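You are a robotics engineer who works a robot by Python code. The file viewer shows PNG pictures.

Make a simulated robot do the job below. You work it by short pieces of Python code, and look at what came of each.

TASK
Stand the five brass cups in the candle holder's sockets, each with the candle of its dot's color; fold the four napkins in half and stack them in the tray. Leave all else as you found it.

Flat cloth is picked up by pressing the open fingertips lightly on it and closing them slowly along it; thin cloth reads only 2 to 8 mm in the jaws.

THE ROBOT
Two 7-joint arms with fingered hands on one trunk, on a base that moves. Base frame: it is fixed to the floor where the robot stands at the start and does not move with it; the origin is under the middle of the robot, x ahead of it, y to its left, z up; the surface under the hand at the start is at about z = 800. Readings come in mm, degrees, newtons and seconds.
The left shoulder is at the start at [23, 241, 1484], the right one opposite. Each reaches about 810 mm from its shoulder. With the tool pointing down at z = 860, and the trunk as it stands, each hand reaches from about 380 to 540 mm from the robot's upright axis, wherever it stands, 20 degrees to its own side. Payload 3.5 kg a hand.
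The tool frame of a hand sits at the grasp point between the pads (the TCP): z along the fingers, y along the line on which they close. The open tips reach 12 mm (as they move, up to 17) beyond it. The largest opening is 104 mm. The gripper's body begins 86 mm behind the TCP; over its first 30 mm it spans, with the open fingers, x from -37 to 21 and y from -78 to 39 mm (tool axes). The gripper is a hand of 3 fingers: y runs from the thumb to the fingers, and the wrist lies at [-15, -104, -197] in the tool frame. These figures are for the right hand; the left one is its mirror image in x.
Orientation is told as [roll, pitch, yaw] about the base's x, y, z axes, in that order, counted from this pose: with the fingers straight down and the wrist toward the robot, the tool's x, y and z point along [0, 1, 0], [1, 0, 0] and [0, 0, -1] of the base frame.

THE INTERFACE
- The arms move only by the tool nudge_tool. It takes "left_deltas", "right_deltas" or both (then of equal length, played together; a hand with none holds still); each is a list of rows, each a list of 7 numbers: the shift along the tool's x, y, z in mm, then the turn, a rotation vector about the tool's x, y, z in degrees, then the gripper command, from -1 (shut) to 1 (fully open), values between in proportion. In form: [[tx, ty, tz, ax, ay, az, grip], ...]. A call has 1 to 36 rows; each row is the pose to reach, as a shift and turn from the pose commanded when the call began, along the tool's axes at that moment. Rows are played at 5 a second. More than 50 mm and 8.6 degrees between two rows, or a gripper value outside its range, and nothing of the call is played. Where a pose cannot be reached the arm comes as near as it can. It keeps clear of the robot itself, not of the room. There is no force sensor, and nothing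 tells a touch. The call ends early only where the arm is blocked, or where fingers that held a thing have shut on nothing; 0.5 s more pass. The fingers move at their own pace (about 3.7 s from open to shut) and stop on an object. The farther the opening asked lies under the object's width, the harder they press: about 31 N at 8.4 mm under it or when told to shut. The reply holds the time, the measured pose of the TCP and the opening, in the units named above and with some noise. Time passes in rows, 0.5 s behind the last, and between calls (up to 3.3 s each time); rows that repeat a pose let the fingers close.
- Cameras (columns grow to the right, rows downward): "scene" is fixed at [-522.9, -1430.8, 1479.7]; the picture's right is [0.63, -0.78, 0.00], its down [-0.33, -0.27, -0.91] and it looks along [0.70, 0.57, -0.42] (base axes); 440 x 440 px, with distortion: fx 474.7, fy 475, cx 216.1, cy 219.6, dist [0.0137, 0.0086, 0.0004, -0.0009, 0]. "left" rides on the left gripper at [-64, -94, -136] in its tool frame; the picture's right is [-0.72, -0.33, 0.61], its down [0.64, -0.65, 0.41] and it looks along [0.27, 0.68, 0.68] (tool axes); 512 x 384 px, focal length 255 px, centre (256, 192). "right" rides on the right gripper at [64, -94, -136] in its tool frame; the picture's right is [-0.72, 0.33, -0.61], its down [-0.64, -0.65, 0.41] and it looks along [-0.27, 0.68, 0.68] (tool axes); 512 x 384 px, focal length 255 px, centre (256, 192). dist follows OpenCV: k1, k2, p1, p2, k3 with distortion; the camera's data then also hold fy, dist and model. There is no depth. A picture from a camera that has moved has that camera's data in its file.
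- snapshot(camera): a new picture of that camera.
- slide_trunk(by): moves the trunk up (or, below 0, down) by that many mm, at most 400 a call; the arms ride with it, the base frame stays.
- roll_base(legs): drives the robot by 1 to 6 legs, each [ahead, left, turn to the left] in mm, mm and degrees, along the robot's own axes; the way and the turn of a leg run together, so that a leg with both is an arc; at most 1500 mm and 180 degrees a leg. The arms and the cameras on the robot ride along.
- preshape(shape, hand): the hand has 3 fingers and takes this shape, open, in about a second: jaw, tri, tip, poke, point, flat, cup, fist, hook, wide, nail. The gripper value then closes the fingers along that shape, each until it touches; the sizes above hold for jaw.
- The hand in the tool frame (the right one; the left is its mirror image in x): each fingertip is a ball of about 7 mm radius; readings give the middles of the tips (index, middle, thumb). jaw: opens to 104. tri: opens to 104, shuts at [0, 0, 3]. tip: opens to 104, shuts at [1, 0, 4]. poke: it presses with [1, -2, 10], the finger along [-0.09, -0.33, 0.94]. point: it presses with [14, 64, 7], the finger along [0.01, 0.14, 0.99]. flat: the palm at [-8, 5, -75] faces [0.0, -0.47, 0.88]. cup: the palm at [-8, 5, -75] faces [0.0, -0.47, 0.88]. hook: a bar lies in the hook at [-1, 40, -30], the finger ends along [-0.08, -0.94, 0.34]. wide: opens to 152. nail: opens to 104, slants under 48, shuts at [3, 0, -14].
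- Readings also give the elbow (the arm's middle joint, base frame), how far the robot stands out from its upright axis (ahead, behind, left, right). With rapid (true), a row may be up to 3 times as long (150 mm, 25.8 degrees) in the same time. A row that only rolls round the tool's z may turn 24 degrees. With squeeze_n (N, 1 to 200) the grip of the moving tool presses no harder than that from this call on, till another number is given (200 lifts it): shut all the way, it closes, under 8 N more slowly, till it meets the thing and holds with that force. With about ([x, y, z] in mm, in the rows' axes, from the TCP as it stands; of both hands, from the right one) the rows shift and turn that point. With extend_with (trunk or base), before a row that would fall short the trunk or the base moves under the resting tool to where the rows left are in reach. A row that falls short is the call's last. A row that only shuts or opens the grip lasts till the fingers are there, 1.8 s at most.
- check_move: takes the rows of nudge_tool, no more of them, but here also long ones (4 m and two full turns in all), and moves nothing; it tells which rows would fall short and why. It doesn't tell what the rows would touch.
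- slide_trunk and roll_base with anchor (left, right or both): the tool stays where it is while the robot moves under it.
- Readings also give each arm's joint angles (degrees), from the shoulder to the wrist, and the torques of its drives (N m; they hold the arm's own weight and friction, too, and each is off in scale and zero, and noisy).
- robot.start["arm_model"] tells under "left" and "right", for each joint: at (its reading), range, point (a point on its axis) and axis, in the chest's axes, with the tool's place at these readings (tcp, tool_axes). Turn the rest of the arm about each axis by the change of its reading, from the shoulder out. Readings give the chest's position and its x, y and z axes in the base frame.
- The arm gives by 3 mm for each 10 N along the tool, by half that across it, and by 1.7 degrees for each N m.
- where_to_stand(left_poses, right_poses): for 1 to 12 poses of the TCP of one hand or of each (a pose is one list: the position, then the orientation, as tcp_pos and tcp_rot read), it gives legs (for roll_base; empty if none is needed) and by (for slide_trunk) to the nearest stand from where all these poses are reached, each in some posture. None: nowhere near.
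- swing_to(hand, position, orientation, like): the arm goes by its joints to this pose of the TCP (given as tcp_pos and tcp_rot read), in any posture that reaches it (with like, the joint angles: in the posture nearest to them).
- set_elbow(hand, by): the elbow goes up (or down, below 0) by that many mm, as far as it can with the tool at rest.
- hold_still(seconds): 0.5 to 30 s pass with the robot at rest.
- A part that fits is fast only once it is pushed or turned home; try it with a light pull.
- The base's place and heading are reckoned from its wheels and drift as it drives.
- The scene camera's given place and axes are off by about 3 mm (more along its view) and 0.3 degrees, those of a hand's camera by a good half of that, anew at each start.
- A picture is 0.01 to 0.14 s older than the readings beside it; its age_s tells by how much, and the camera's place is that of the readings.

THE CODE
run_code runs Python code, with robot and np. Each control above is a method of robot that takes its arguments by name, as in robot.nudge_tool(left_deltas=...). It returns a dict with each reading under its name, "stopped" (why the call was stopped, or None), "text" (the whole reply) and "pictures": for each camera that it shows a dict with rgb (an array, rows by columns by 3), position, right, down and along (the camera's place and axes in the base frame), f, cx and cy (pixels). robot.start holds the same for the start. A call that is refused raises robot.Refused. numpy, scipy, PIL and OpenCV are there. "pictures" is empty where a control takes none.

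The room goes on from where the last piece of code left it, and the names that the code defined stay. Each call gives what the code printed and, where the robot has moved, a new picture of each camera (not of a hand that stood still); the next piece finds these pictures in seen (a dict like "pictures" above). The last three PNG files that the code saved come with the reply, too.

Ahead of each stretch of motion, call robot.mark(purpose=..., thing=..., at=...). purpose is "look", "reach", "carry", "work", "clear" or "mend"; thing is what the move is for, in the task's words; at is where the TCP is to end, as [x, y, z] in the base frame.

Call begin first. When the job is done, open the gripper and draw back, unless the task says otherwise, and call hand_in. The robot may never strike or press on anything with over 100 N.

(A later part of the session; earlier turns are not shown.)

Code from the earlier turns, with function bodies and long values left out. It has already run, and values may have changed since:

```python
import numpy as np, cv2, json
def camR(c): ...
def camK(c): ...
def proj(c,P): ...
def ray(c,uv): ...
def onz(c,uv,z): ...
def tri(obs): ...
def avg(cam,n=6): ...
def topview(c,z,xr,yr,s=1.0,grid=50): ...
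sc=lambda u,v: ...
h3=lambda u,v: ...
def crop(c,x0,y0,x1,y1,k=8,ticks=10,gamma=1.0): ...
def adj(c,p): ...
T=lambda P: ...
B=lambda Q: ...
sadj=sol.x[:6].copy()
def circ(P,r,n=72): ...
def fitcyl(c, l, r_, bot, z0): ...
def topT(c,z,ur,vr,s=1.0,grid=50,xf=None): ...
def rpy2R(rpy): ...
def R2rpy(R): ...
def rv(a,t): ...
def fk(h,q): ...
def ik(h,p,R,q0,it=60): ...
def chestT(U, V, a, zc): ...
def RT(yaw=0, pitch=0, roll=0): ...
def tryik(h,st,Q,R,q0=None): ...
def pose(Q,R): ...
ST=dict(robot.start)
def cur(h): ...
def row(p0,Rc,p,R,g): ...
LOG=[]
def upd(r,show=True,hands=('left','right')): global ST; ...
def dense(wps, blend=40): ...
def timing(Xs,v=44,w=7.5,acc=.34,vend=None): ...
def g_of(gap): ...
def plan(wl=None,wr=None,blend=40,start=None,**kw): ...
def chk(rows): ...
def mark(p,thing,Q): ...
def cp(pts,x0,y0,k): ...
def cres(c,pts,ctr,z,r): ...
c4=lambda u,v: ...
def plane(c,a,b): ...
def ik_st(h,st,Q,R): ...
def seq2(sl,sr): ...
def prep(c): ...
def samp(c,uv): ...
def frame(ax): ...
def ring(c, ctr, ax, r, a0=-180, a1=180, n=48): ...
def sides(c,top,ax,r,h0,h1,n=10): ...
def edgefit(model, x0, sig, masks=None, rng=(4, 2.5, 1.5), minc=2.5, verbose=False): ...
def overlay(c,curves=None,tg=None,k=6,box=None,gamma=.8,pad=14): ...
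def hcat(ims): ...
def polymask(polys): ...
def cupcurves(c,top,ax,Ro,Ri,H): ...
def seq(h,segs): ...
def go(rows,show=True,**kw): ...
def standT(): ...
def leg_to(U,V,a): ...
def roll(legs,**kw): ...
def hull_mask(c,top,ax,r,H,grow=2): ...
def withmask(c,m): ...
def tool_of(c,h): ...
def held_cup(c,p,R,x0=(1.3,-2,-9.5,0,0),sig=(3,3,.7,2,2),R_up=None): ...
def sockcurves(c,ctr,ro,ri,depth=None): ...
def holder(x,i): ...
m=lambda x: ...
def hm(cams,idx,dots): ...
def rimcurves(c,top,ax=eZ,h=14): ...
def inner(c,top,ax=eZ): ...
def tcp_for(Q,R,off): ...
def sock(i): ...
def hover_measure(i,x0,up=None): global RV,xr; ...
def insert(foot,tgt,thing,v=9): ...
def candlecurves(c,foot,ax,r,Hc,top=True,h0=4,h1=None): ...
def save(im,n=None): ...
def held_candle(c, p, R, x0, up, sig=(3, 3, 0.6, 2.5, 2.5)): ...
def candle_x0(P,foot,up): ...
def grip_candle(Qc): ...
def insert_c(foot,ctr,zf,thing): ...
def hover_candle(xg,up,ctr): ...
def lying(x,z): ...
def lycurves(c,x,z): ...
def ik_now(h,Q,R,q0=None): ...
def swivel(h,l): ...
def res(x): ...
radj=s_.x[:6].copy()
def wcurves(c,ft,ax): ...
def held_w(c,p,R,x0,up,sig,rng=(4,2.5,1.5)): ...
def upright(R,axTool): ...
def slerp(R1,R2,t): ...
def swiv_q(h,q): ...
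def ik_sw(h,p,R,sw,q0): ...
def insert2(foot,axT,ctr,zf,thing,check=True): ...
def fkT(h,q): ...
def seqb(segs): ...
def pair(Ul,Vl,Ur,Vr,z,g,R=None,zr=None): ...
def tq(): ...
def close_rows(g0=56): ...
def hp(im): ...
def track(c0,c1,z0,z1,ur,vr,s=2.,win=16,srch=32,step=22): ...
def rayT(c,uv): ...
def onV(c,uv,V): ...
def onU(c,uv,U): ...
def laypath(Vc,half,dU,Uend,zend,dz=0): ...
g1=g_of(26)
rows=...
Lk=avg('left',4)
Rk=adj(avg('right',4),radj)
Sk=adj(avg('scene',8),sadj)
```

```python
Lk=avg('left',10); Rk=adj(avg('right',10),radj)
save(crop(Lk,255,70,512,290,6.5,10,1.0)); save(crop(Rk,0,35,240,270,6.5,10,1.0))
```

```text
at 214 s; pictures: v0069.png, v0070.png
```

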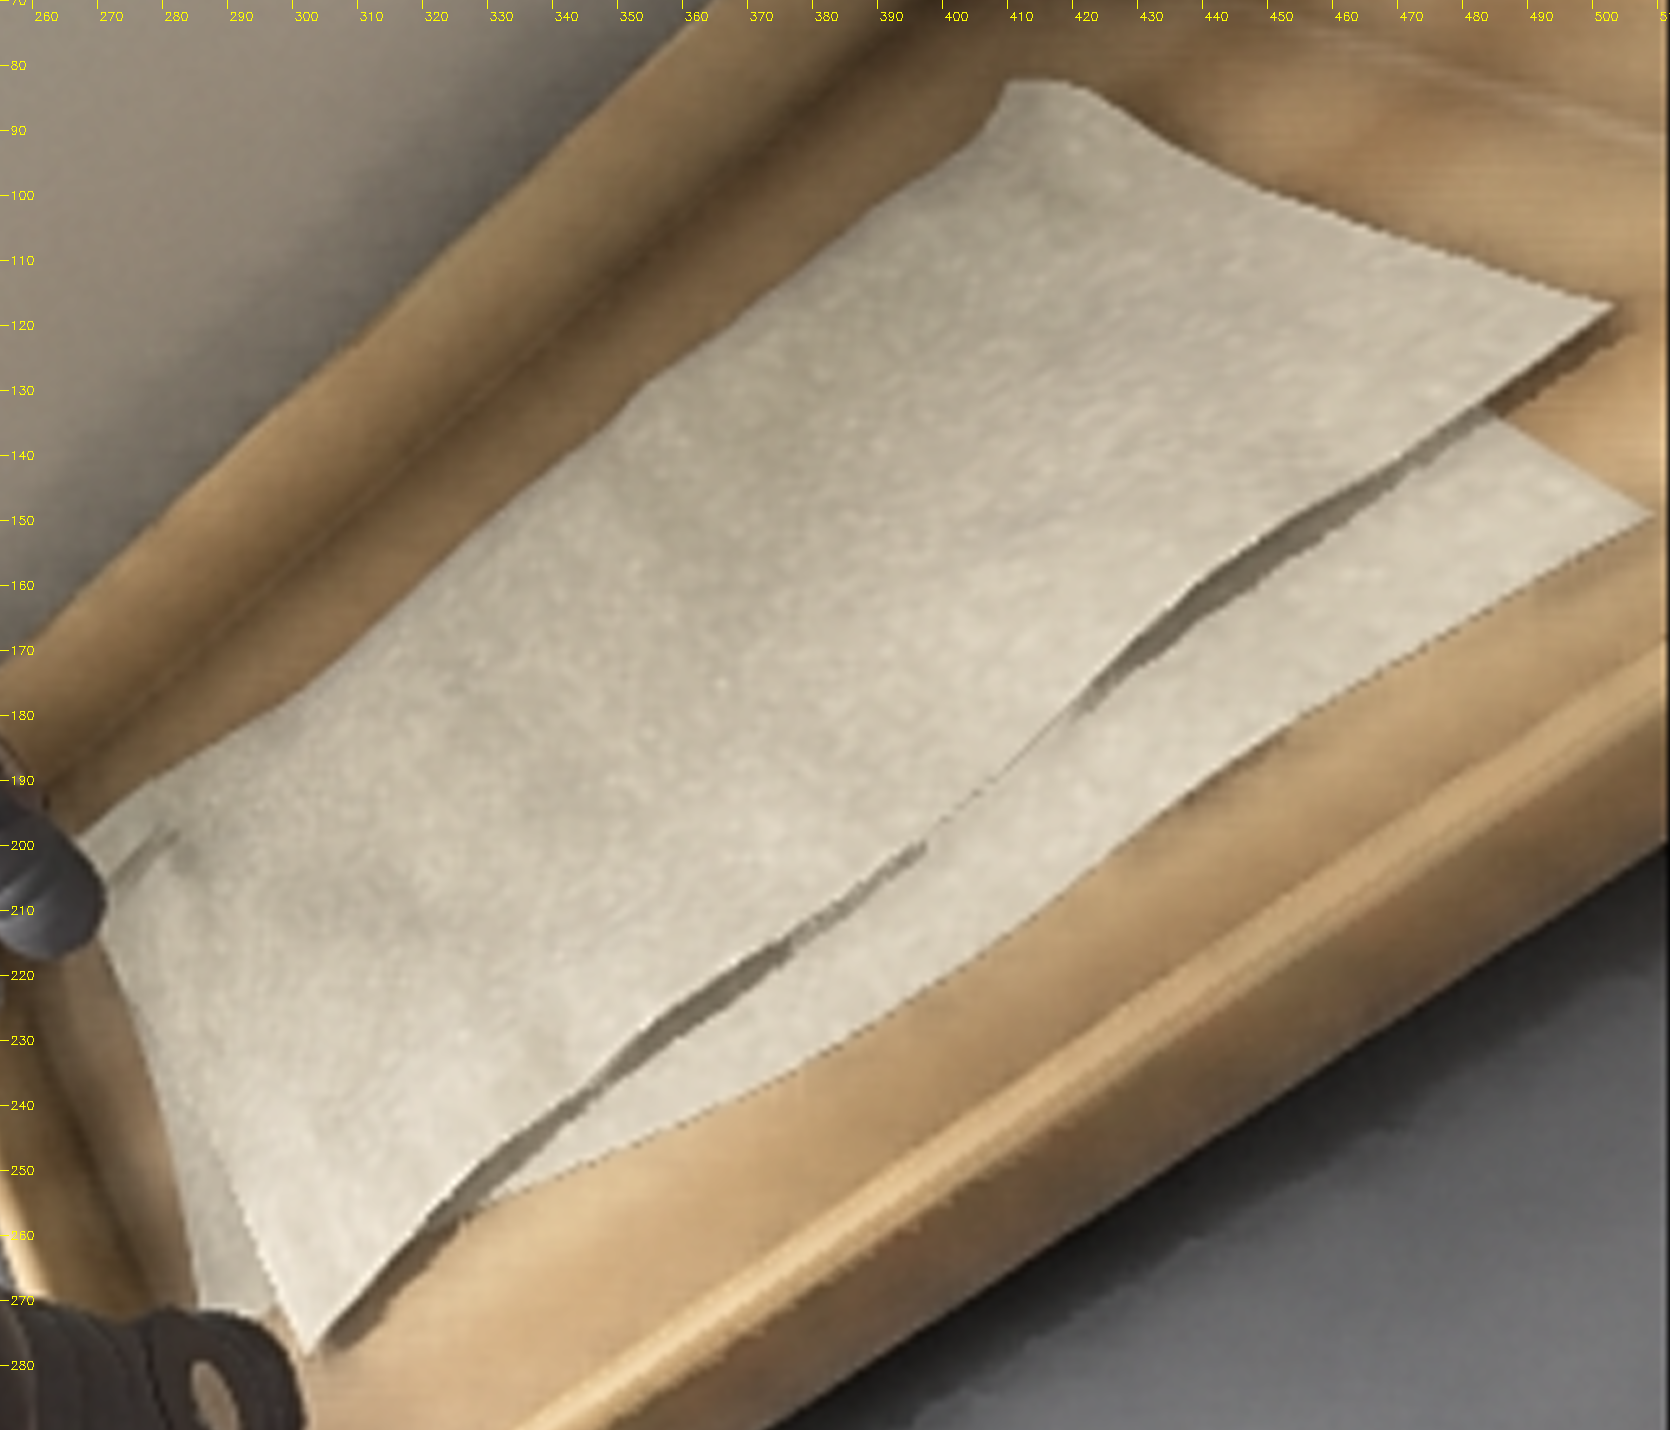

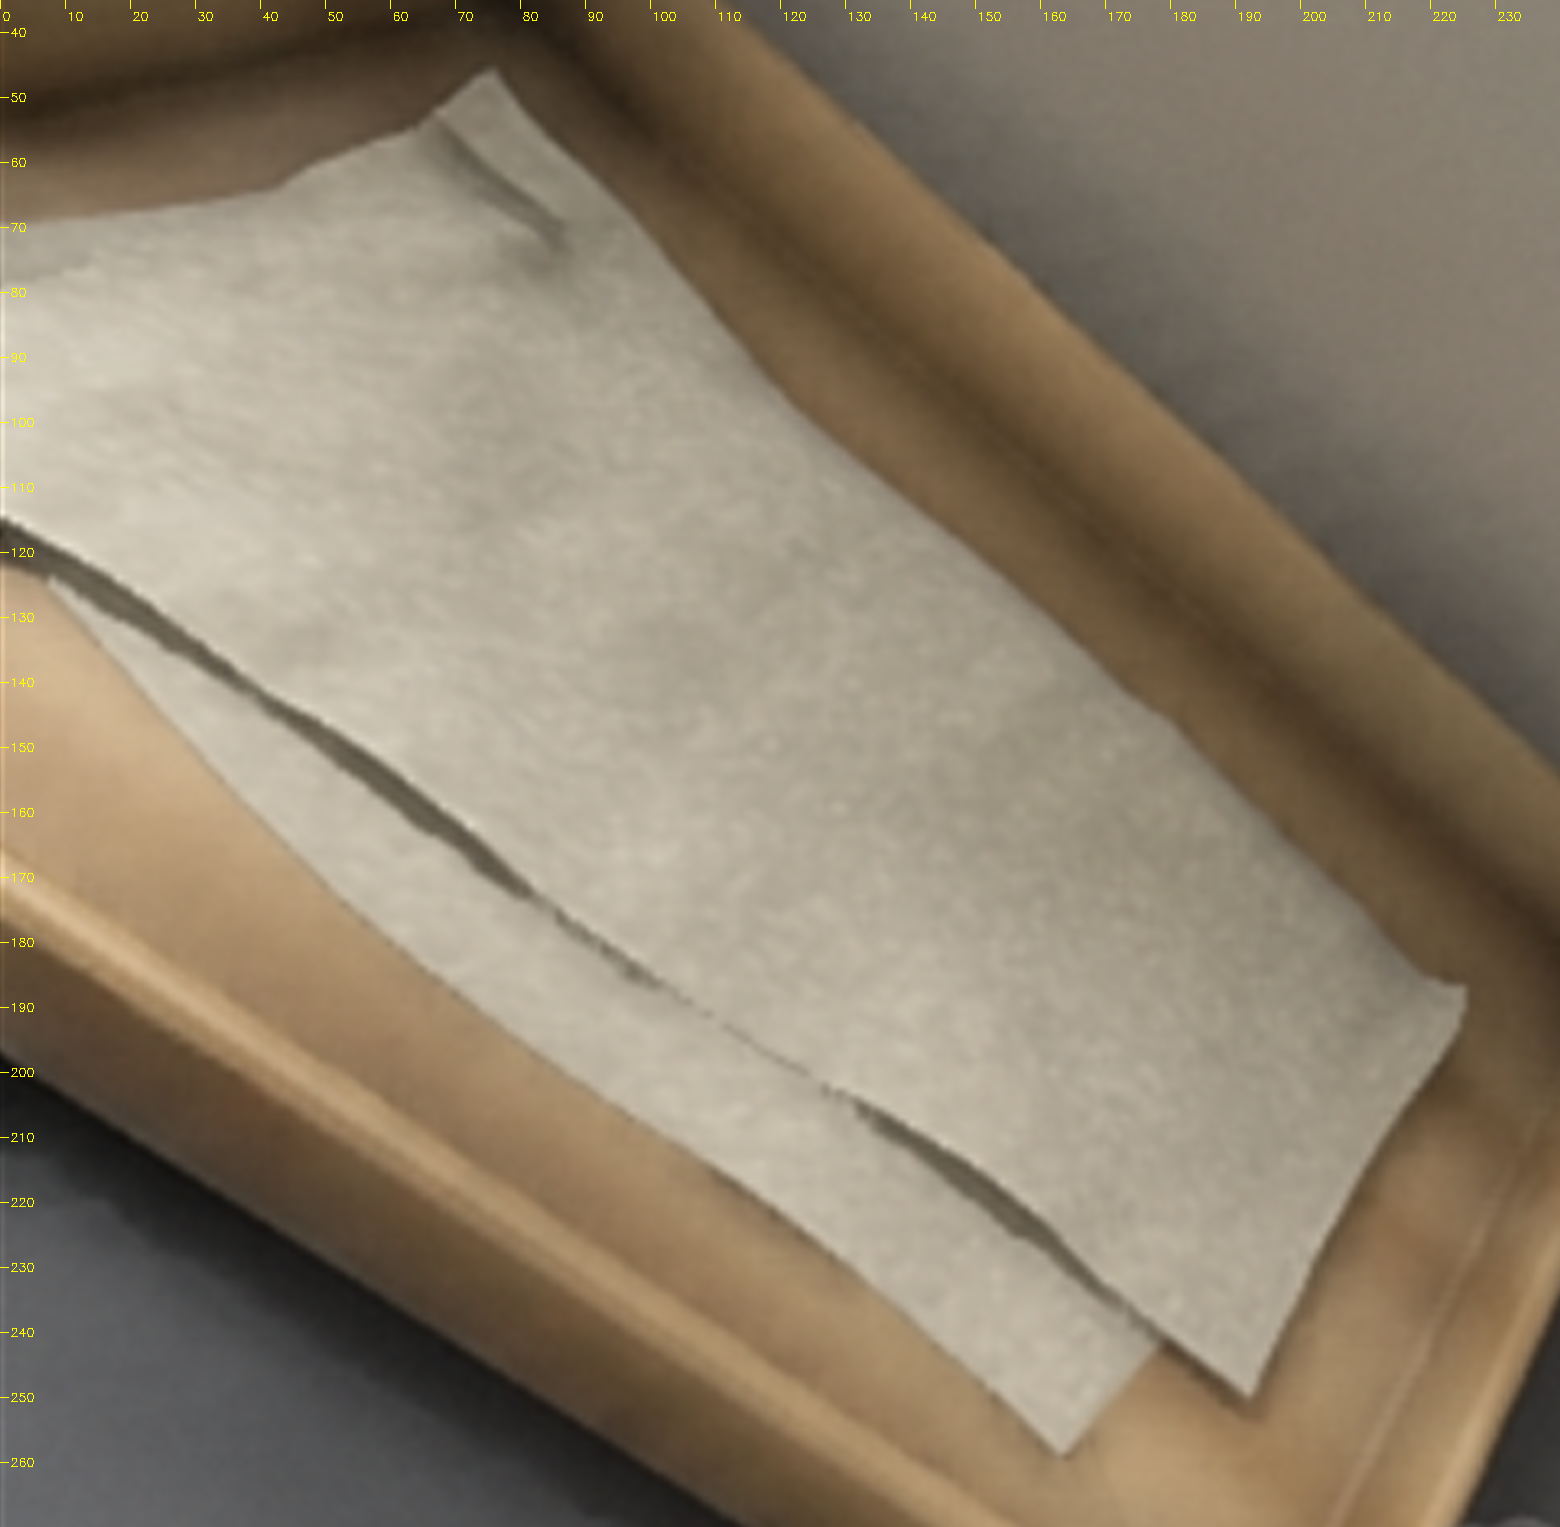

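```python
for n,a,b in [('top R',(503.5,117),(192.3,250.3)),('bot R',(509.5,149),(163.3,259.3)),('fold R',(410.3,82.7),(225.5,187)),('dimple',(282,198),(87,70))]:
    P,e=tri([(Lk,a),(Rk,b)]); print(n,T(P).round(1),e)
print(T(onz(Lk,(302,278.5),816)).round())
# plane sweep
def sweep(c0,c1,ur,vr,zs,win=21,s=1.0):
    best=[]
    for z in zs:
        a=cv2.cvtColor(topT(c0,z,ur,vr,s,0),cv2.COLOR_RGB2GRAY).astype(np.float32); b=cv2.cvtColor(topT(c1,z,ur,vr,s,0),cv2.COLOR_RGB2GRAY).astype(np.float32)
        a=cv2.GaussianBlur(a,(0,0),1)-cv2.GaussianBlur(a,(0,0),5); b=cv2.GaussianBlur(b,(0,0),1)-cv2.GaussianBlur(b,(0,0),5)
        f=lambda x:cv2.blur(x,(win,win))
        best.append(f(a*b)/np.sqrt(f(a*a)*f(b*b)+1e-3))
    best=np.array(best); return np.array(zs)[best.argmax(0)],best.max(0)
Z,C=sweep(Lk,Rk,(740,910),(-30,260),np.arange(800,845,1.),25)
np.set_printoptions(linewidth=200,suppress=True)
print(np.arange(260,-30,-20)-10)
for i in range(10,170,12): print(910-i,np.where(C[i,10::20]>.5,Z[i,10::20]-800,-1).astype(int))
```

```text
top R [779.5 -16.6 806.7] [array([-0.1, -0.1]), array([-0. ,  0.1])]
bot R [752.2   5.4 803.7] [array([0.1, 0.1]), array([ 0.1, -0.1])]
fold R [891.3  -9.7 810.9] [array([-0.2, -0.2]), array([-0.2,  0.2])]
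dimple [871.2 206.9 824.7] [array([-0.7, -1. ]), array([-1.1,  1. ])]
[760. 235. 816.]
[250 230 210 190 170 150 130 110  90  70  50  30  10 -10 -30]
900 [-1 32  6  2  8 16 18 18 17 18 34 33 35 11]
888 [-1 -1 12  9 10 27 29 30 29 15 12 26 11 12]
876 [-1 -1 15 15 16 30 35 41 41 14 12 10 11 12]
864 [16  1 14 14 19 37 44 19 24 14 11  7  9  9]
852 [14 15 14 13 14 43 44 17 12  7  5  5  7  7]
840 [ 5  6 11  8  7 13 12 11  9  5  4  4  7  6]
828 [6 7 9 7 7 9 7 6 5 4 4 5 7 6]
816 [-1 -1  9  9  7  6  5  5  4  5  6  7  7  7]
804 [-1 -1 -1  9  9  6  6  6  5  7  7  8  8  6]
792 [-1 -1 -1  4 10  8  7  6  6  7  7  6  4  3]
780 [-1 -1 -1 15 18 19 19  7  5 16 26  3  2  2]
768 [-1 -1 -1 22 27 26  0  9  3  0 23  0  6 -1]
756 [-1 -1 -1 -1 42  8  9  4  5 10  0  3 -1 -1]
744 [-1 -1 -1 -1 42 43  3 30 29  6  3 13 22 -1]
at 214 s; pictures: none, as the robot has not moved
```

```python
Bl,Br=Lk,Rk
save(topT(Sk,804,(370,720),(-360,260),2.4,50))
g=g_of(42)
rows=seqb([('m',[pair(600,181,600,-20,925,g,RT(0,1)),pair(546,175,546,-25,885,g,RT(0,0)),pair(546,175,546,-25,808.8,g,RT(0,0)),pair(546,175,546,-25,880,g,RT(0,0)),pair(620,195,620,-5,965,g,RT(0,5))],dict(blend=5))])
r=chk(rows)
```

```text
{'left_deltas': 14, 'right_deltas': 14}
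every row is in reach
left fingertips at the last pose, as now bent (base frame): [[676.0, -17.0, 964.0], [682.0, 0.0, 964.0], [620.0, 8.0, 960.0]]
right fingertips at the last pose, as now bent (base frame): [[620.0, -196.0, 964.0], [614.0, -212.0, 964.0], [560.0, -183.0, 960.0]]
at 214 s; pictures: scene, v0071.png
```

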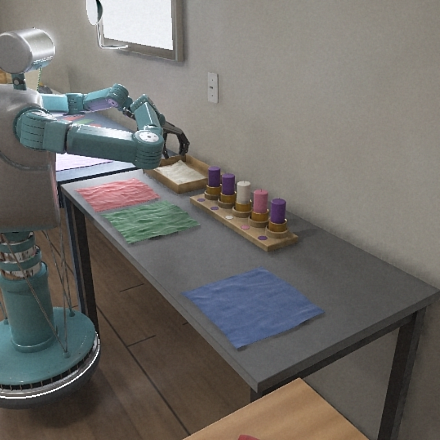

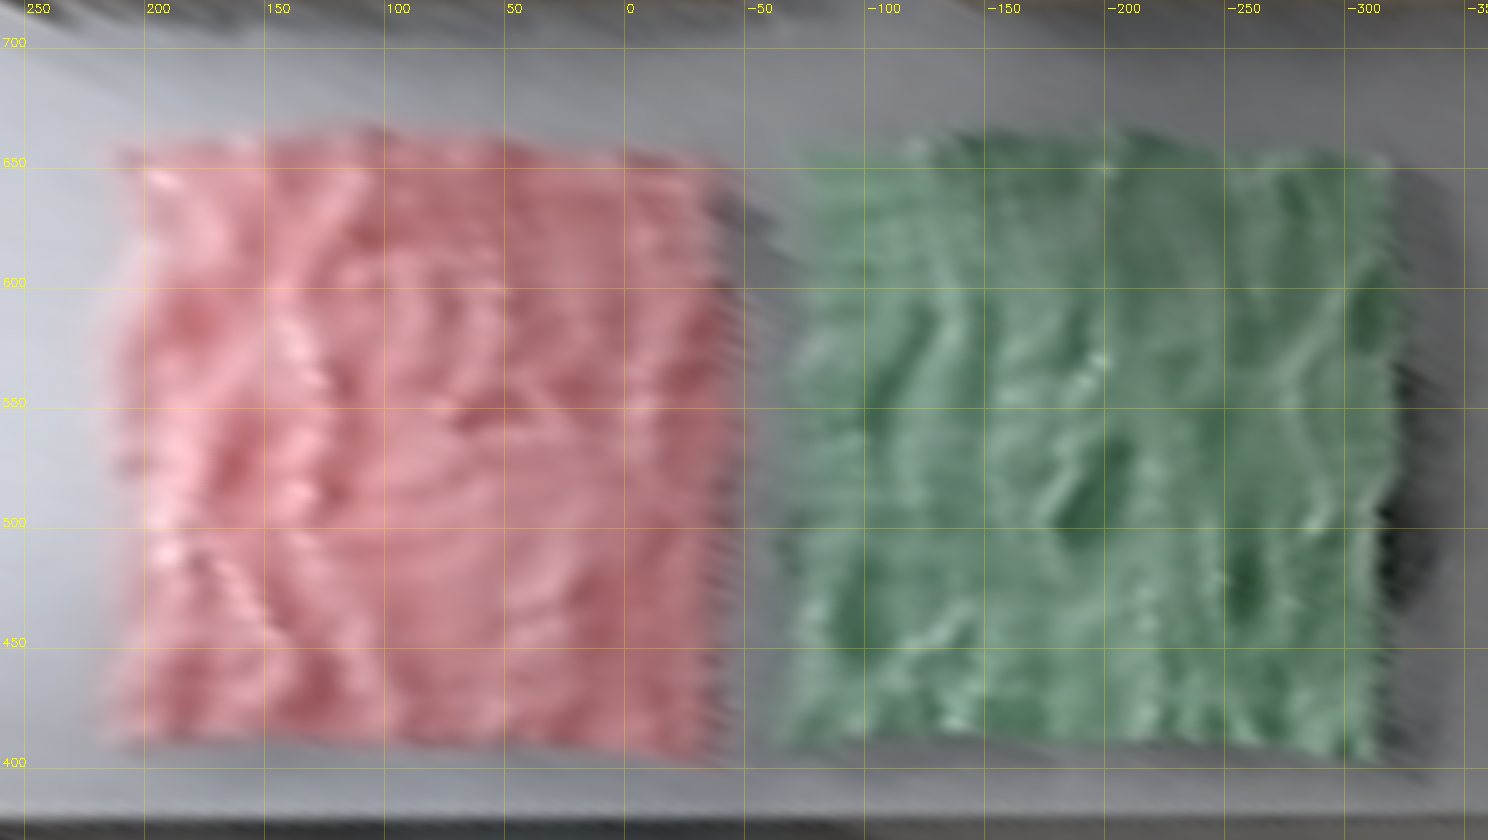

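```python
for h in('left','right'): print(h,np.round(swivel(h,ST),1))
for h,V in(('left',178),('right',-22)):
    q0=np.array(ST[h+'_joint angles'])
    for U,z,p in[(640,930,2),(580,905,0),(546,880,0),(546,809,0),(546,850,0),(580,910,3),(640,965,5)]:
        out=[]
        for sw in(45,60,72):
            q,e=ik_sw(h,B([U,V,z]),RT(0,p),sw,q0); out.append(str(q.round().astype(int)))
        print(h,U,z,*out)
for l in LOG[-40:]:
    if 'left_tcp_pos' in l and T(l['left_tcp_pos'])[2]<816: print(l['t'],T(l['left_tcp_pos']).round(1),l['left_finger_gap'],l['left_joint angles'],T(l['right_tcp_pos']).round(1),l['right_finger_gap'])
```

```text
left [  72.6  391.2  215.7 1067.5 1134.6]
right [  72.1  393.3  214.7 1066.1 1134.8]
left 640 930 [  61   18  -49  124   22 -116   59] [  72   26  -61  124   34 -110   72] [  83   30  -72  124   41 -103   81]
left 580 905 [  56   19  -53  135   21 -122   65] [  68   26  -65  135   33 -116   80] [  80   30  -76  135   40 -109   90]
left 546 880 [  51   21  -58  140   16 -123   69] [  65   27  -70  140   28 -118   85] [  77   30  -81  140   35 -111   95]
left 546 809 [  43   26  -64  135    6 -109   69] [  57   30  -78  135   15 -107   84] [  69   32  -90  135   22 -103   95]
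left 546 850 [  47   23  -61  138   12 -117   69] [  61   29  -74  138   22 -113   84] [  73   31  -85  138   29 -108   95]
left 580 910 [  55   19  -54  137   17 -122   65] [  68   26  -65  137   29 -117   80] [  80   30  -76  137   37 -110   90]
left 640 965 [  65   17  -47  126   23 -120   58] [  76   25  -59  126   35 -114   72] [  86   29  -69  126   43 -107   81]
right 640 930 [  59   24  -44  127   25 -114   55] [  70   32  -57  127   36 -107   68] [  81   37  -69  127   42 -100   77]
right 580 905 [  53   25  -47  138   24 -119   61] [  65   34  -60  138   34 -112   75] [  77   38  -72  138   41 -105   84]
right 546 880 [  47   27  -51  144   18 -119   64] [  61   35  -64  144   28 -114   79] [  74   38  -77  144   35 -107   89]
right 546 809 [  37   32  -56  138    8 -105   63] [  52   38  -71  138   15 -102   78] [ 65  40 -85 138  20 -99  89]
right 546 850 [  42   29  -54  142   13 -113   63] [  57   36  -68  142   22 -109   78] [  70   39  -81  142   28 -104   89]
right 580 910 [  52   26  -48  140   20 -119   60] [  65   34  -60  140   31 -113   75] [  77   38  -73  140   37 -106   85]
right 640 965 [  63   22  -43  129   26 -118   55] [  74   31  -55  129   37 -110   68] [  85   36  -67  129   44 -103   77]
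154.3 [ 535.8 -376.3  814.1] 56.7 [61.5, 35.8, -74.6, 128.8, 22.0, -96.6, 79.7] [ 532.2 -587.9  814.2] 56.9
154.8 [ 535.8 -376.3  812. ] 56.7 [61.3, 35.8, -74.7, 128.5, 21.7, -96.3, 79.7] [ 532.4 -587.7  812.5] 56.9
155.5 [ 535.9 -376.4  811.7] 56.7 [62.4, 36.0, -75.9, 128.5, 22.2, -95.9, 80.6] [ 532.5 -587.9  812.1] 57.2
163.6 [ 536.4 -376.9  811.6] 0.0 [62.4, 36.0, -75.9, 128.6, 21.9, -95.8, 80.7] [ 532.3 -588.2  811.4] 3.0
171.3 [ 526.7 -383.7  815.7] 39.3 [61.8, 34.4, -75.5, 129.9, 21.7, -98.9, 81.1] [ 532.  -588.2  844.5] 3.0
172.1 [ 526.  -384.5  811.9] 39.6 [61.2, 34.3, -76.5, 130.0, 19.4, -98.6, 81.5] [ 531.7 -588.2  844.8] 3.0
173.5 [ 526.  -383.6  809.8] 11.2 [61.0, 34.4, -76.7, 129.9, 19.1, -98.4, 81.5] [ 531.9 -588.1  844.6] 3.0
175.2 [ 525.  -384.8  811.3] 0.0 [61.1, 34.3, -76.6, 130.0, 19.3, -98.6, 81.6] [ 531.5 -588.2  844.7] 3.0
179.2 [ 525.5 -382.2  812.2] 32.2 [61.4, 34.8, -76.6, 130.4, 19.7, -98.5, 81.6] [ 531.9 -588.2  844.6] 3.0
181.5 [ 525.6 -382.5  810.7] 0.0 [61.2, 34.8, -76.8, 130.2, 19.4, -98.4, 81.7] [ 531.9 -588.2  844.6] 3.0
187.1 [ 524.3 -384.9  811.9] 41.7 [61.3, 34.2, -76.7, 130.0, 19.6, -98.8, 81.7] [ 531.6 -588.2  844.5] 3.0
188.0 [ 524.7 -385.   809.6] 22.5 [61.1, 34.2, -77.1, 129.9, 19.0, -98.6, 81.8] [ 531.9 -588.3  844.7] 3.0
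189.6 [ 525.8 -385.2  812. ] 25.4 [61.3, 34.2, -76.8, 130.0, 19.2, -98.7, 81.8] [ 532.  -588.2  844.5] 3.0
190.5 [ 524.2 -385.   809.6] 14.4 [61.0, 34.2, -77.1, 130.0, 19.0, -98.6, 81.9] [ 531.7 -588.2  844.8] 3.0
194.7 [ 529.3 -385.2  811.9] 42.9 [61.4, 34.1, -76.5, 129.1, 19.8, -98.0, 81.2] [ 531.6 -588.2  844.7] 3.0
197.6 [ 528.9 -385.2  810.8] 6.2 [61.3, 34.2, -76.6, 129.2, 19.5, -97.9, 81.2] [ 531.8 -588.2  844.7] 3.0
at 214 s; pictures: none, as the robot has not moved
```

```python
mark('reach','red napkin',[555,77,895])
r=roll([leg_to(100,80,0)])
g=g_of(43)
rows=seqb([('m',[pair(600,175,600,-22,925,g,RT(0,2)),pair(555,175,555,-22,895,g,RT(0,0.5))],dict(v=40))])
r=go(rows)
Lk=avg('left',5); Rk=adj(avg('right',5),radj)
save(np.hstack([topT(Lk,804,(470,720),(-80,240),2.6,25),topT(Rk,804,(470,720),(-80,240),2.6,25)]))
```

```text
left T [676.  180.7 945.7] roll,pitch,yaw(T) [0.1 4.  0.4] gap 45.8 q [86.3, 30.0, -70.6, 107.0, 41.7, -91.3, 68.5] elbow [ 456.  447. 1068.]
right T [677.1 -21.5 945.6] roll,pitch,yaw(T) [-0.1  4.   0.5] gap 44.2 q [86.0, 29.6, -70.1, 106.4, 41.8, -90.6, 66.9] elbow [ 454. -287. 1066.]
t 215.3 base [116.4, 49.0, -17.9] chest [183.1, 25.7, 1132.8]
stand [96.1 81.9 -0.3] stands out [640.0, 240.0, 430.0, 430.0]
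left T [554.9 175.3 894.8] roll,pitch,yaw(T) [-0.1  0.6 -0.1] gap 43.0 q [78.0, 33.7, -74.6, 131.0, 37.9, -102.8, 84.0] elbow [ 436.  464. 1031.]
right T [555.2 -22.4 894.9] roll,pitch,yaw(T) [ 0.1  0.7 -0. ] gap 43.6 q [77.5, 34.6, -73.9, 131.3, 37.8, -102.3, 82.9] elbow [ 430. -311. 1029.]
t 216.9 base [116.1, 49.0, -17.9] chest [183.5, 25.6, 1132.2]
   meas-cmd [-0.1  0.3 -0.2] [-0.1 -0.1 -0.1]
   meas-cmd [ 0.2 -0.4 -0.1] [ 0.1 -0.2  0. ]
at 217 s; pictures: scene, right, left, v0072.png
```

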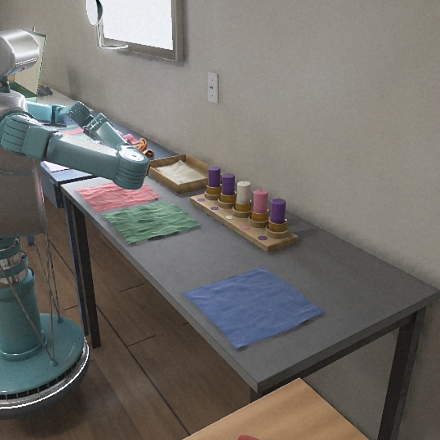

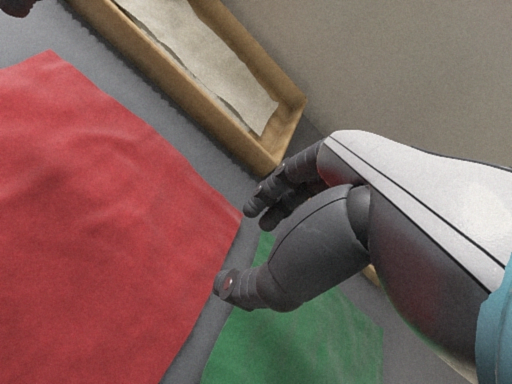

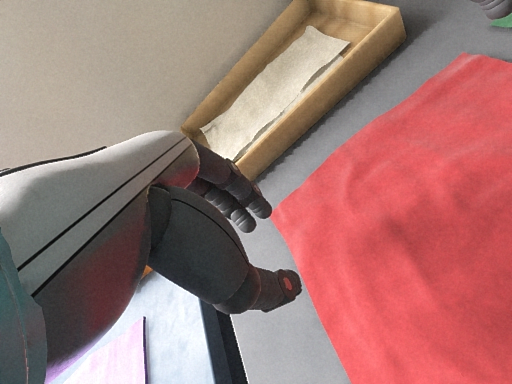

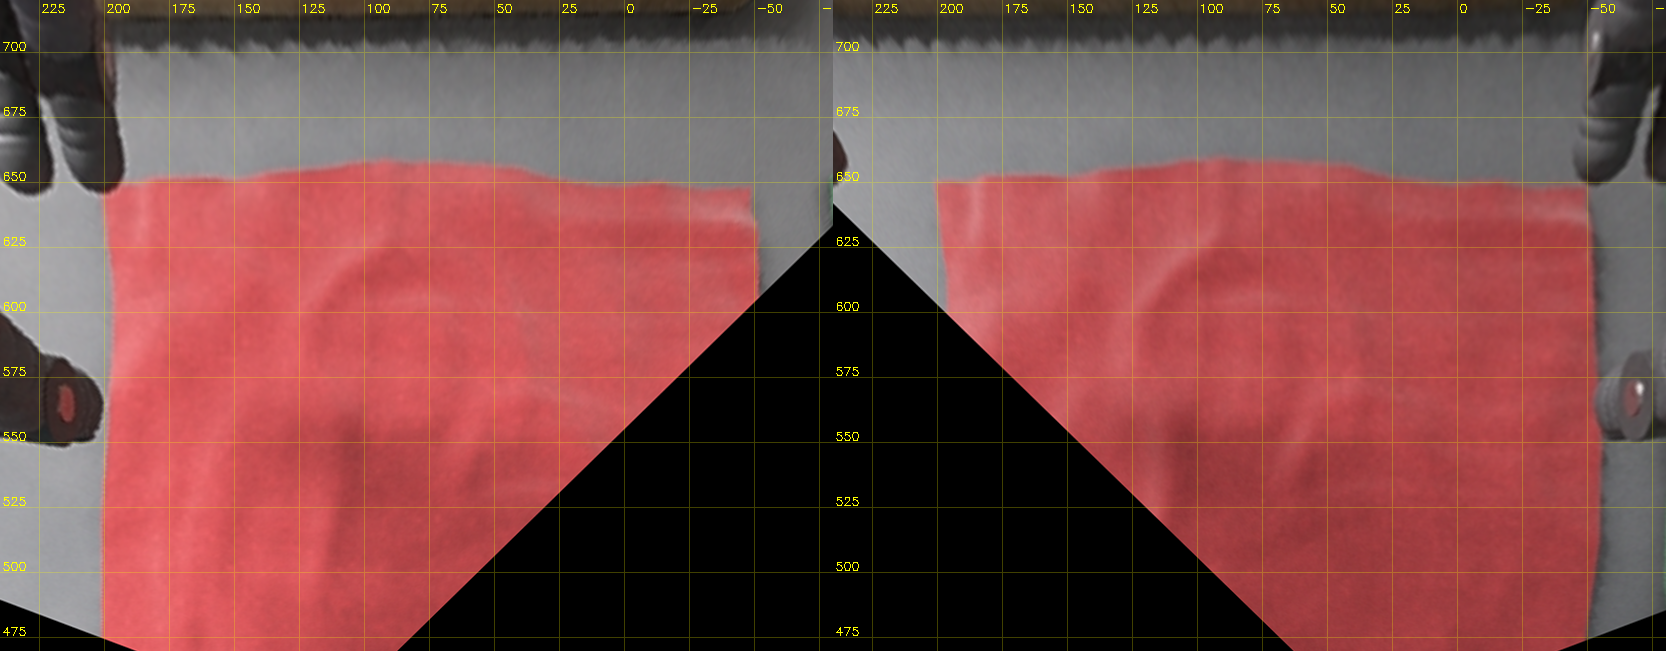

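```python
def pr(Ul,Vl,Ur,Vr,z,g,pl=1.2,prr=0.3,zr=None):
    return (([Ul,Vl,z],RT(0,pl)),([Ur,Vr,z if zr is None else zr],RT(0,prr)),g)
g=g_of(43)
mark('reach','red napkin',[538,76,809])
rows=seqb([('m',[pr(539.5,173.5,537,-22,845,g),pr(539.5,173.5,537,-22,808.8,g)],dict(v=30,vend=.15,blend=25))])
print(np.round(rows['left_deltas'],1)[:,:3].T)
r=go(rows)
def tips(h):
    p,R=cur(h); return T(p+np.array(ST[h+'_fingertips'])@R.T).round(1)
print(tips('left'),tips('right'))
L0=avg('left',4); R0=adj(avg('right',4),radj)
```

```text
[[ -0.1  -0.5  -1.1  -1.4  -1.5  -1.5  -1.5  -1.5]
 [ -1.4  -5.4 -11.3 -14.6 -15.9 -16.2 -16.2 -16.3]
 [  4.4  17.   36.4  54.   67.8  77.8  83.9  86.1]]
left T [539.4 173.  811.9] roll,pitch,yaw(T) [-0.1  1.1 -0.1] gap 43.3 q [69.2, 34.7, -84.3, 128.8, 23.2, -95.5, 87.4] elbow [414. 468. 991.]
right T [537.4 -21.6 812. ] roll,pitch,yaw(T) [ 0.3  0.2 -0. ] gap 43.9 q [68.5, 36.0, -83.0, 129.3, 24.3, -94.7, 86.1] elbow [ 407. -316.  991.]
t 219.0 base [116.1, 48.9, -17.9] chest [182.6, 25.8, 1132.7]
   meas-cmd [-0.1 -0.5  3.1] [-0.1  0.1 -0.1]
   meas-cmd [0.4 0.4 3.2] [0.3 0.1 0. ]
[[568.8 167.2 808.7]
 [567.2 184.7 809. ]
 [510.5 174.  808. ]] [[566.1 -15.4 808.4]
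 [565.7 -32.3 808.4]
 [507.4 -20.8 808.5]]
at 219 s; pictures: scene, right, left
```

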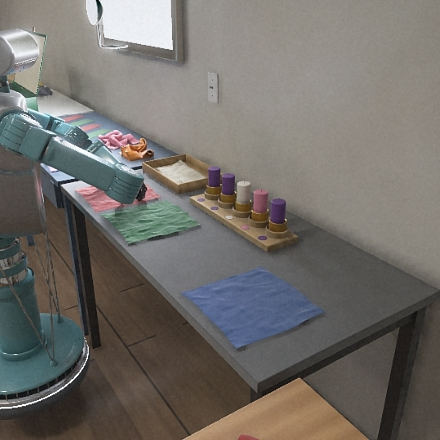

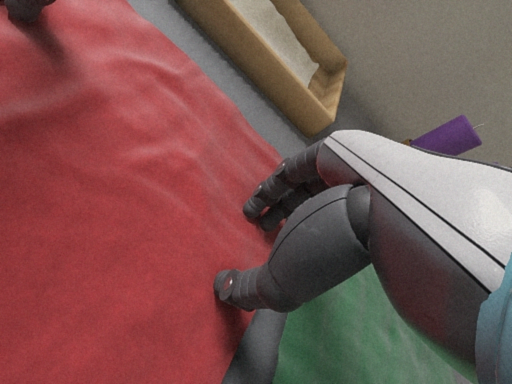

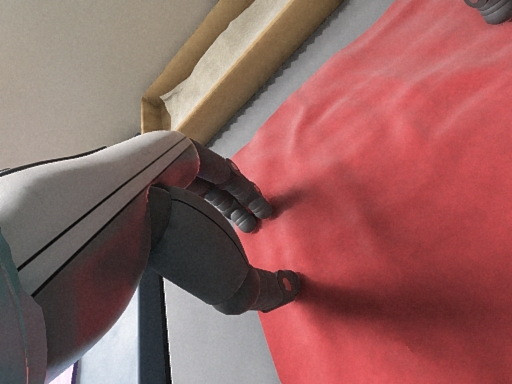

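```python
mark('work','red napkin',[538,76,809])
r=go(seqb([('g',-1),('w',1)]),squeeze_n=7)
print(tips('left'),tips('right'))
L1=avg('left',4); R1=adj(avg('right',4),radj)
save(np.hstack([crop(L1,150,100,450,384,2.8,20,.8),crop(R1,62,100,362,384,2.8,20,.8)]))
save(np.vstack([np.hstack([topT(a,804,(470,690),(-80,240),2.4,25),topT(b,804,(470,690),(-80,240),2.4,25)]) for a,b in((L0,R0),(L1,R1))]))
```

```text
left T [537.6 173.1 811.5] roll,pitch,yaw(T) [-0.1  1.  -0.2] gap 3.1 q [69.1, 34.7, -84.3, 129.0, 23.2, -95.6, 87.4] elbow [413. 468. 991.]
right T [535.2 -21.1 811.4] roll,pitch,yaw(T) [ 0.3 -0.   0.1] gap 8.3 q [68.4, 36.0, -83.0, 129.4, 24.3, -94.8, 86.1] elbow [ 407. -316.  990.]
t 221.7 base [116.1, 49.0, -17.9] chest [182.1, 26.1, 1132.6]
   meas-cmd [-1.9 -0.4  2.7] [-0.1  0.2 -0.2]
   meas-cmd [-1.8  0.9  2.6] [0.3 0.3 0.1]
[[532.5 168.7 810. ]
 [536.7 184.  808.6]
 [520.5 173.3 809.4]] [[532.3 -15.8 809.1]
 [545.8 -31.9 808.3]
 [517.  -21.1 809.1]]
at 222 s; pictures: scene, right, left, v0073.png, v0074.png
```

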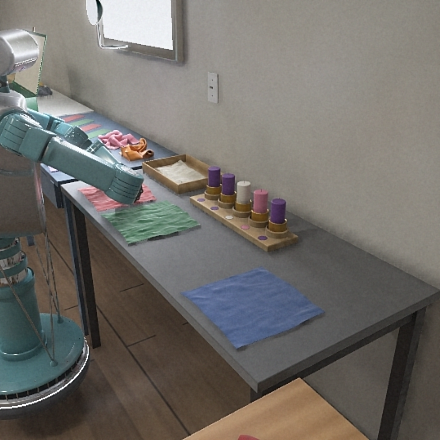

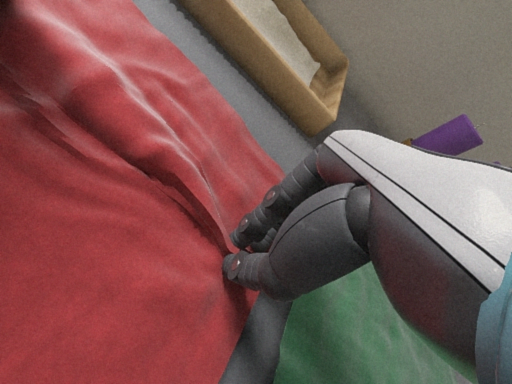

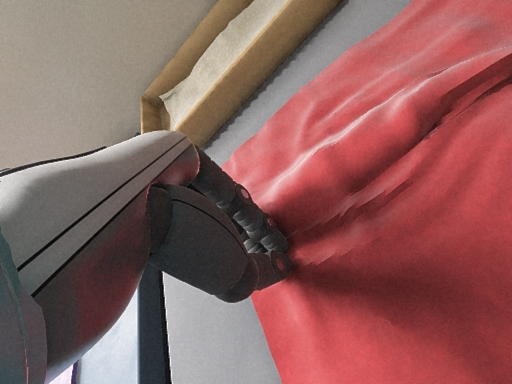

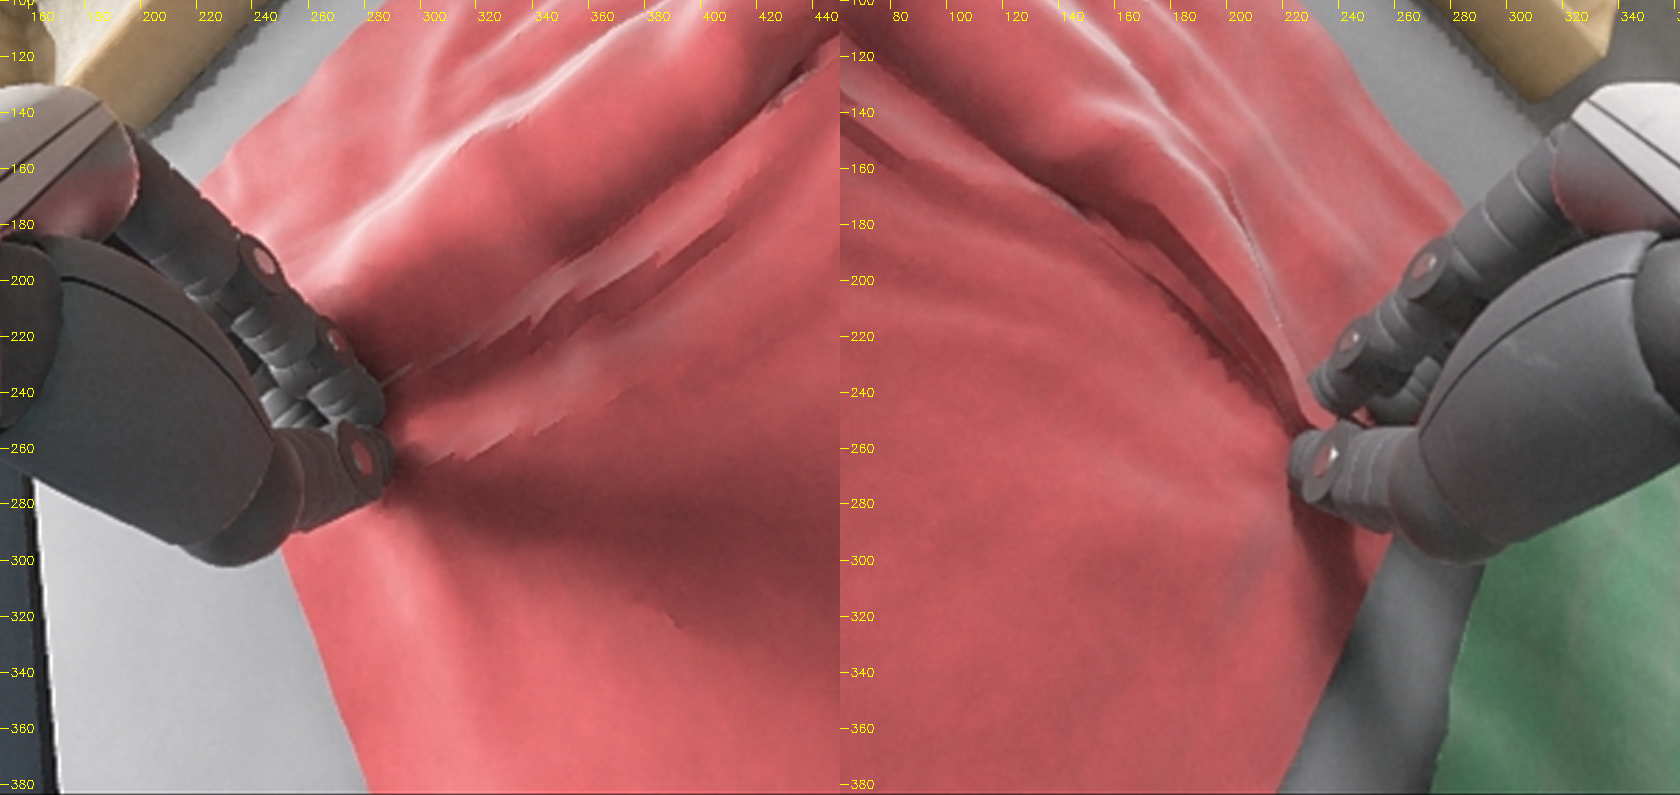

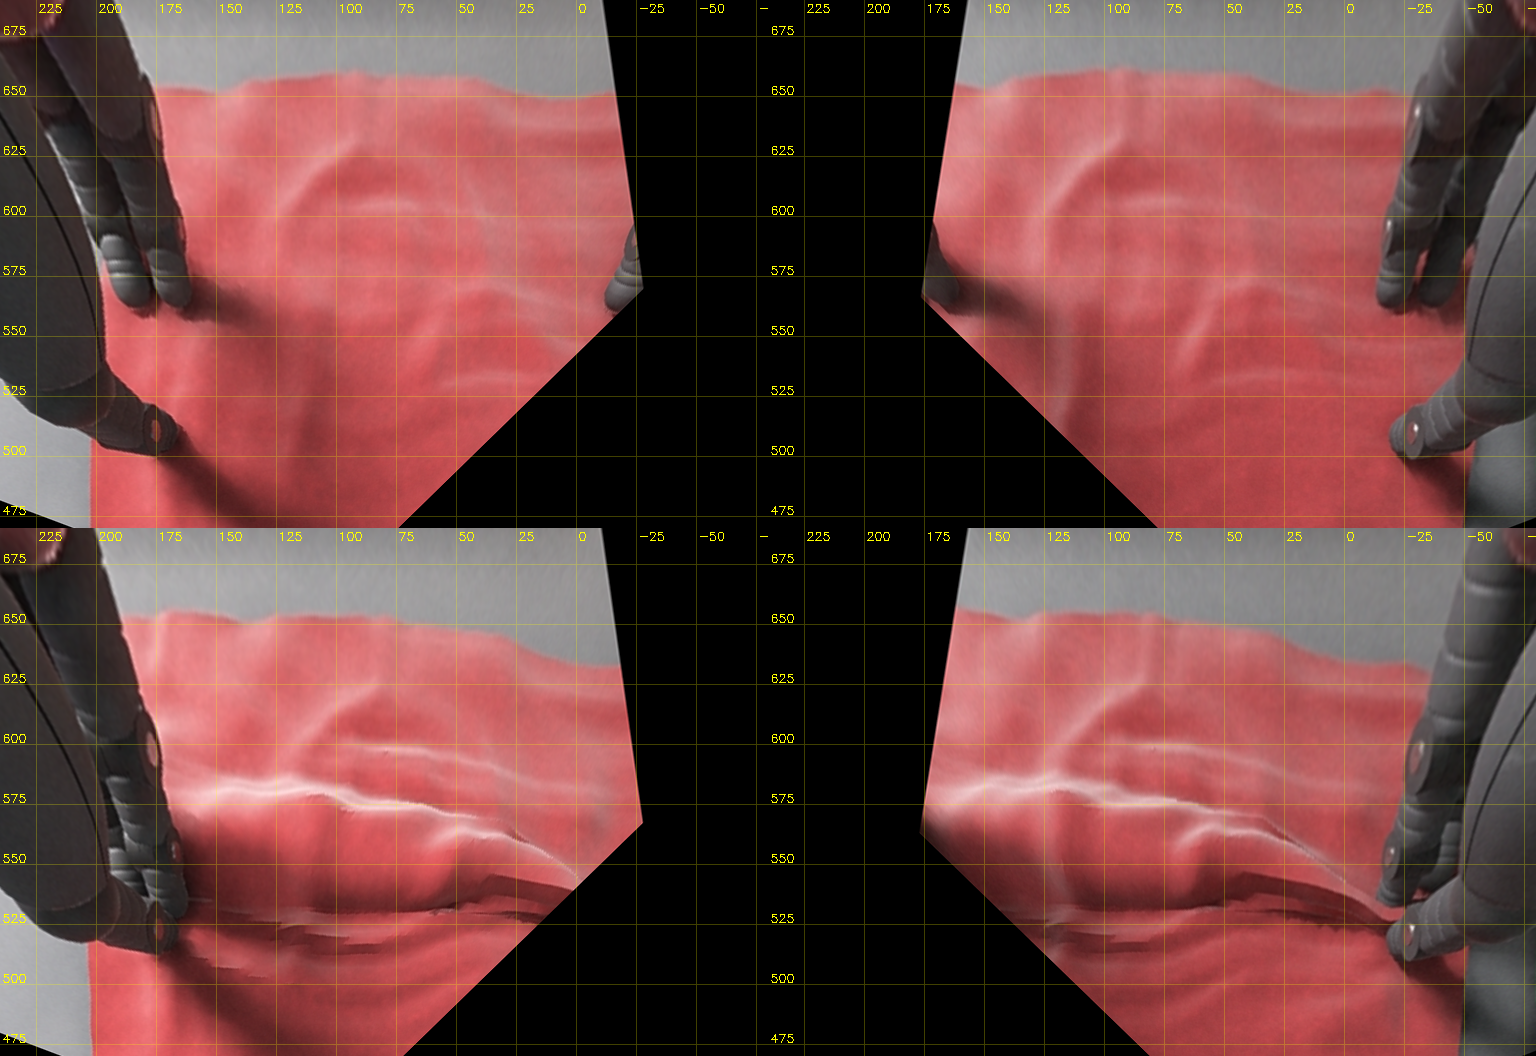

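```python
mark('carry','red napkin',[536,76,848])
rows=seqb([('m',[pr(537,173.5,535,-22,848,-1)],dict(v=12,acc=.25))]); print(len(rows['left_deltas']))
r=go(rows)
print(tips('left'),tips('right'))
L2=avg('left',4); R2=adj(avg('right',4),radj)
save(np.hstack([crop(L2,112,60,512,384,2.1,20,.8),crop(R2,0,60,400,384,2.1,20,.8)]))
```

```text
8
left T [537.  174.  848.3] roll,pitch,yaw(T) [-0.   1.2 -0.1] gap 0.5 q [72.0, 34.3, -80.2, 132.4, 28.4, -100.7, 86.6] elbow [ 422.  466. 1004.]
right T [535.1 -21.7 848.4] roll,pitch,yaw(T) [0.2 0.2 0.1] gap 0.0 q [71.4, 35.6, -78.9, 132.8, 29.7, -99.9, 85.4] elbow [ 415. -314. 1003.]
t 224.0 base [116.1, 48.9, -17.9] chest [183.4, 25.6, 1132.4]
   meas-cmd [0.  0.5 0.3] [ 0.  -0.  -0.1]
   meas-cmd [0.1 0.3 0.4] [0.2 0.1 0.1]
[[534.2 169.3 846. ]
 [539.5 185.4 845. ]
 [522.8 173.7 846. ]] [[533.2 -15.9 845.6]
 [537.5 -32.7 844.9]
 [520.9 -21.7 844.4]]
at 224 s; pictures: scene, right, left, v0075.png
```

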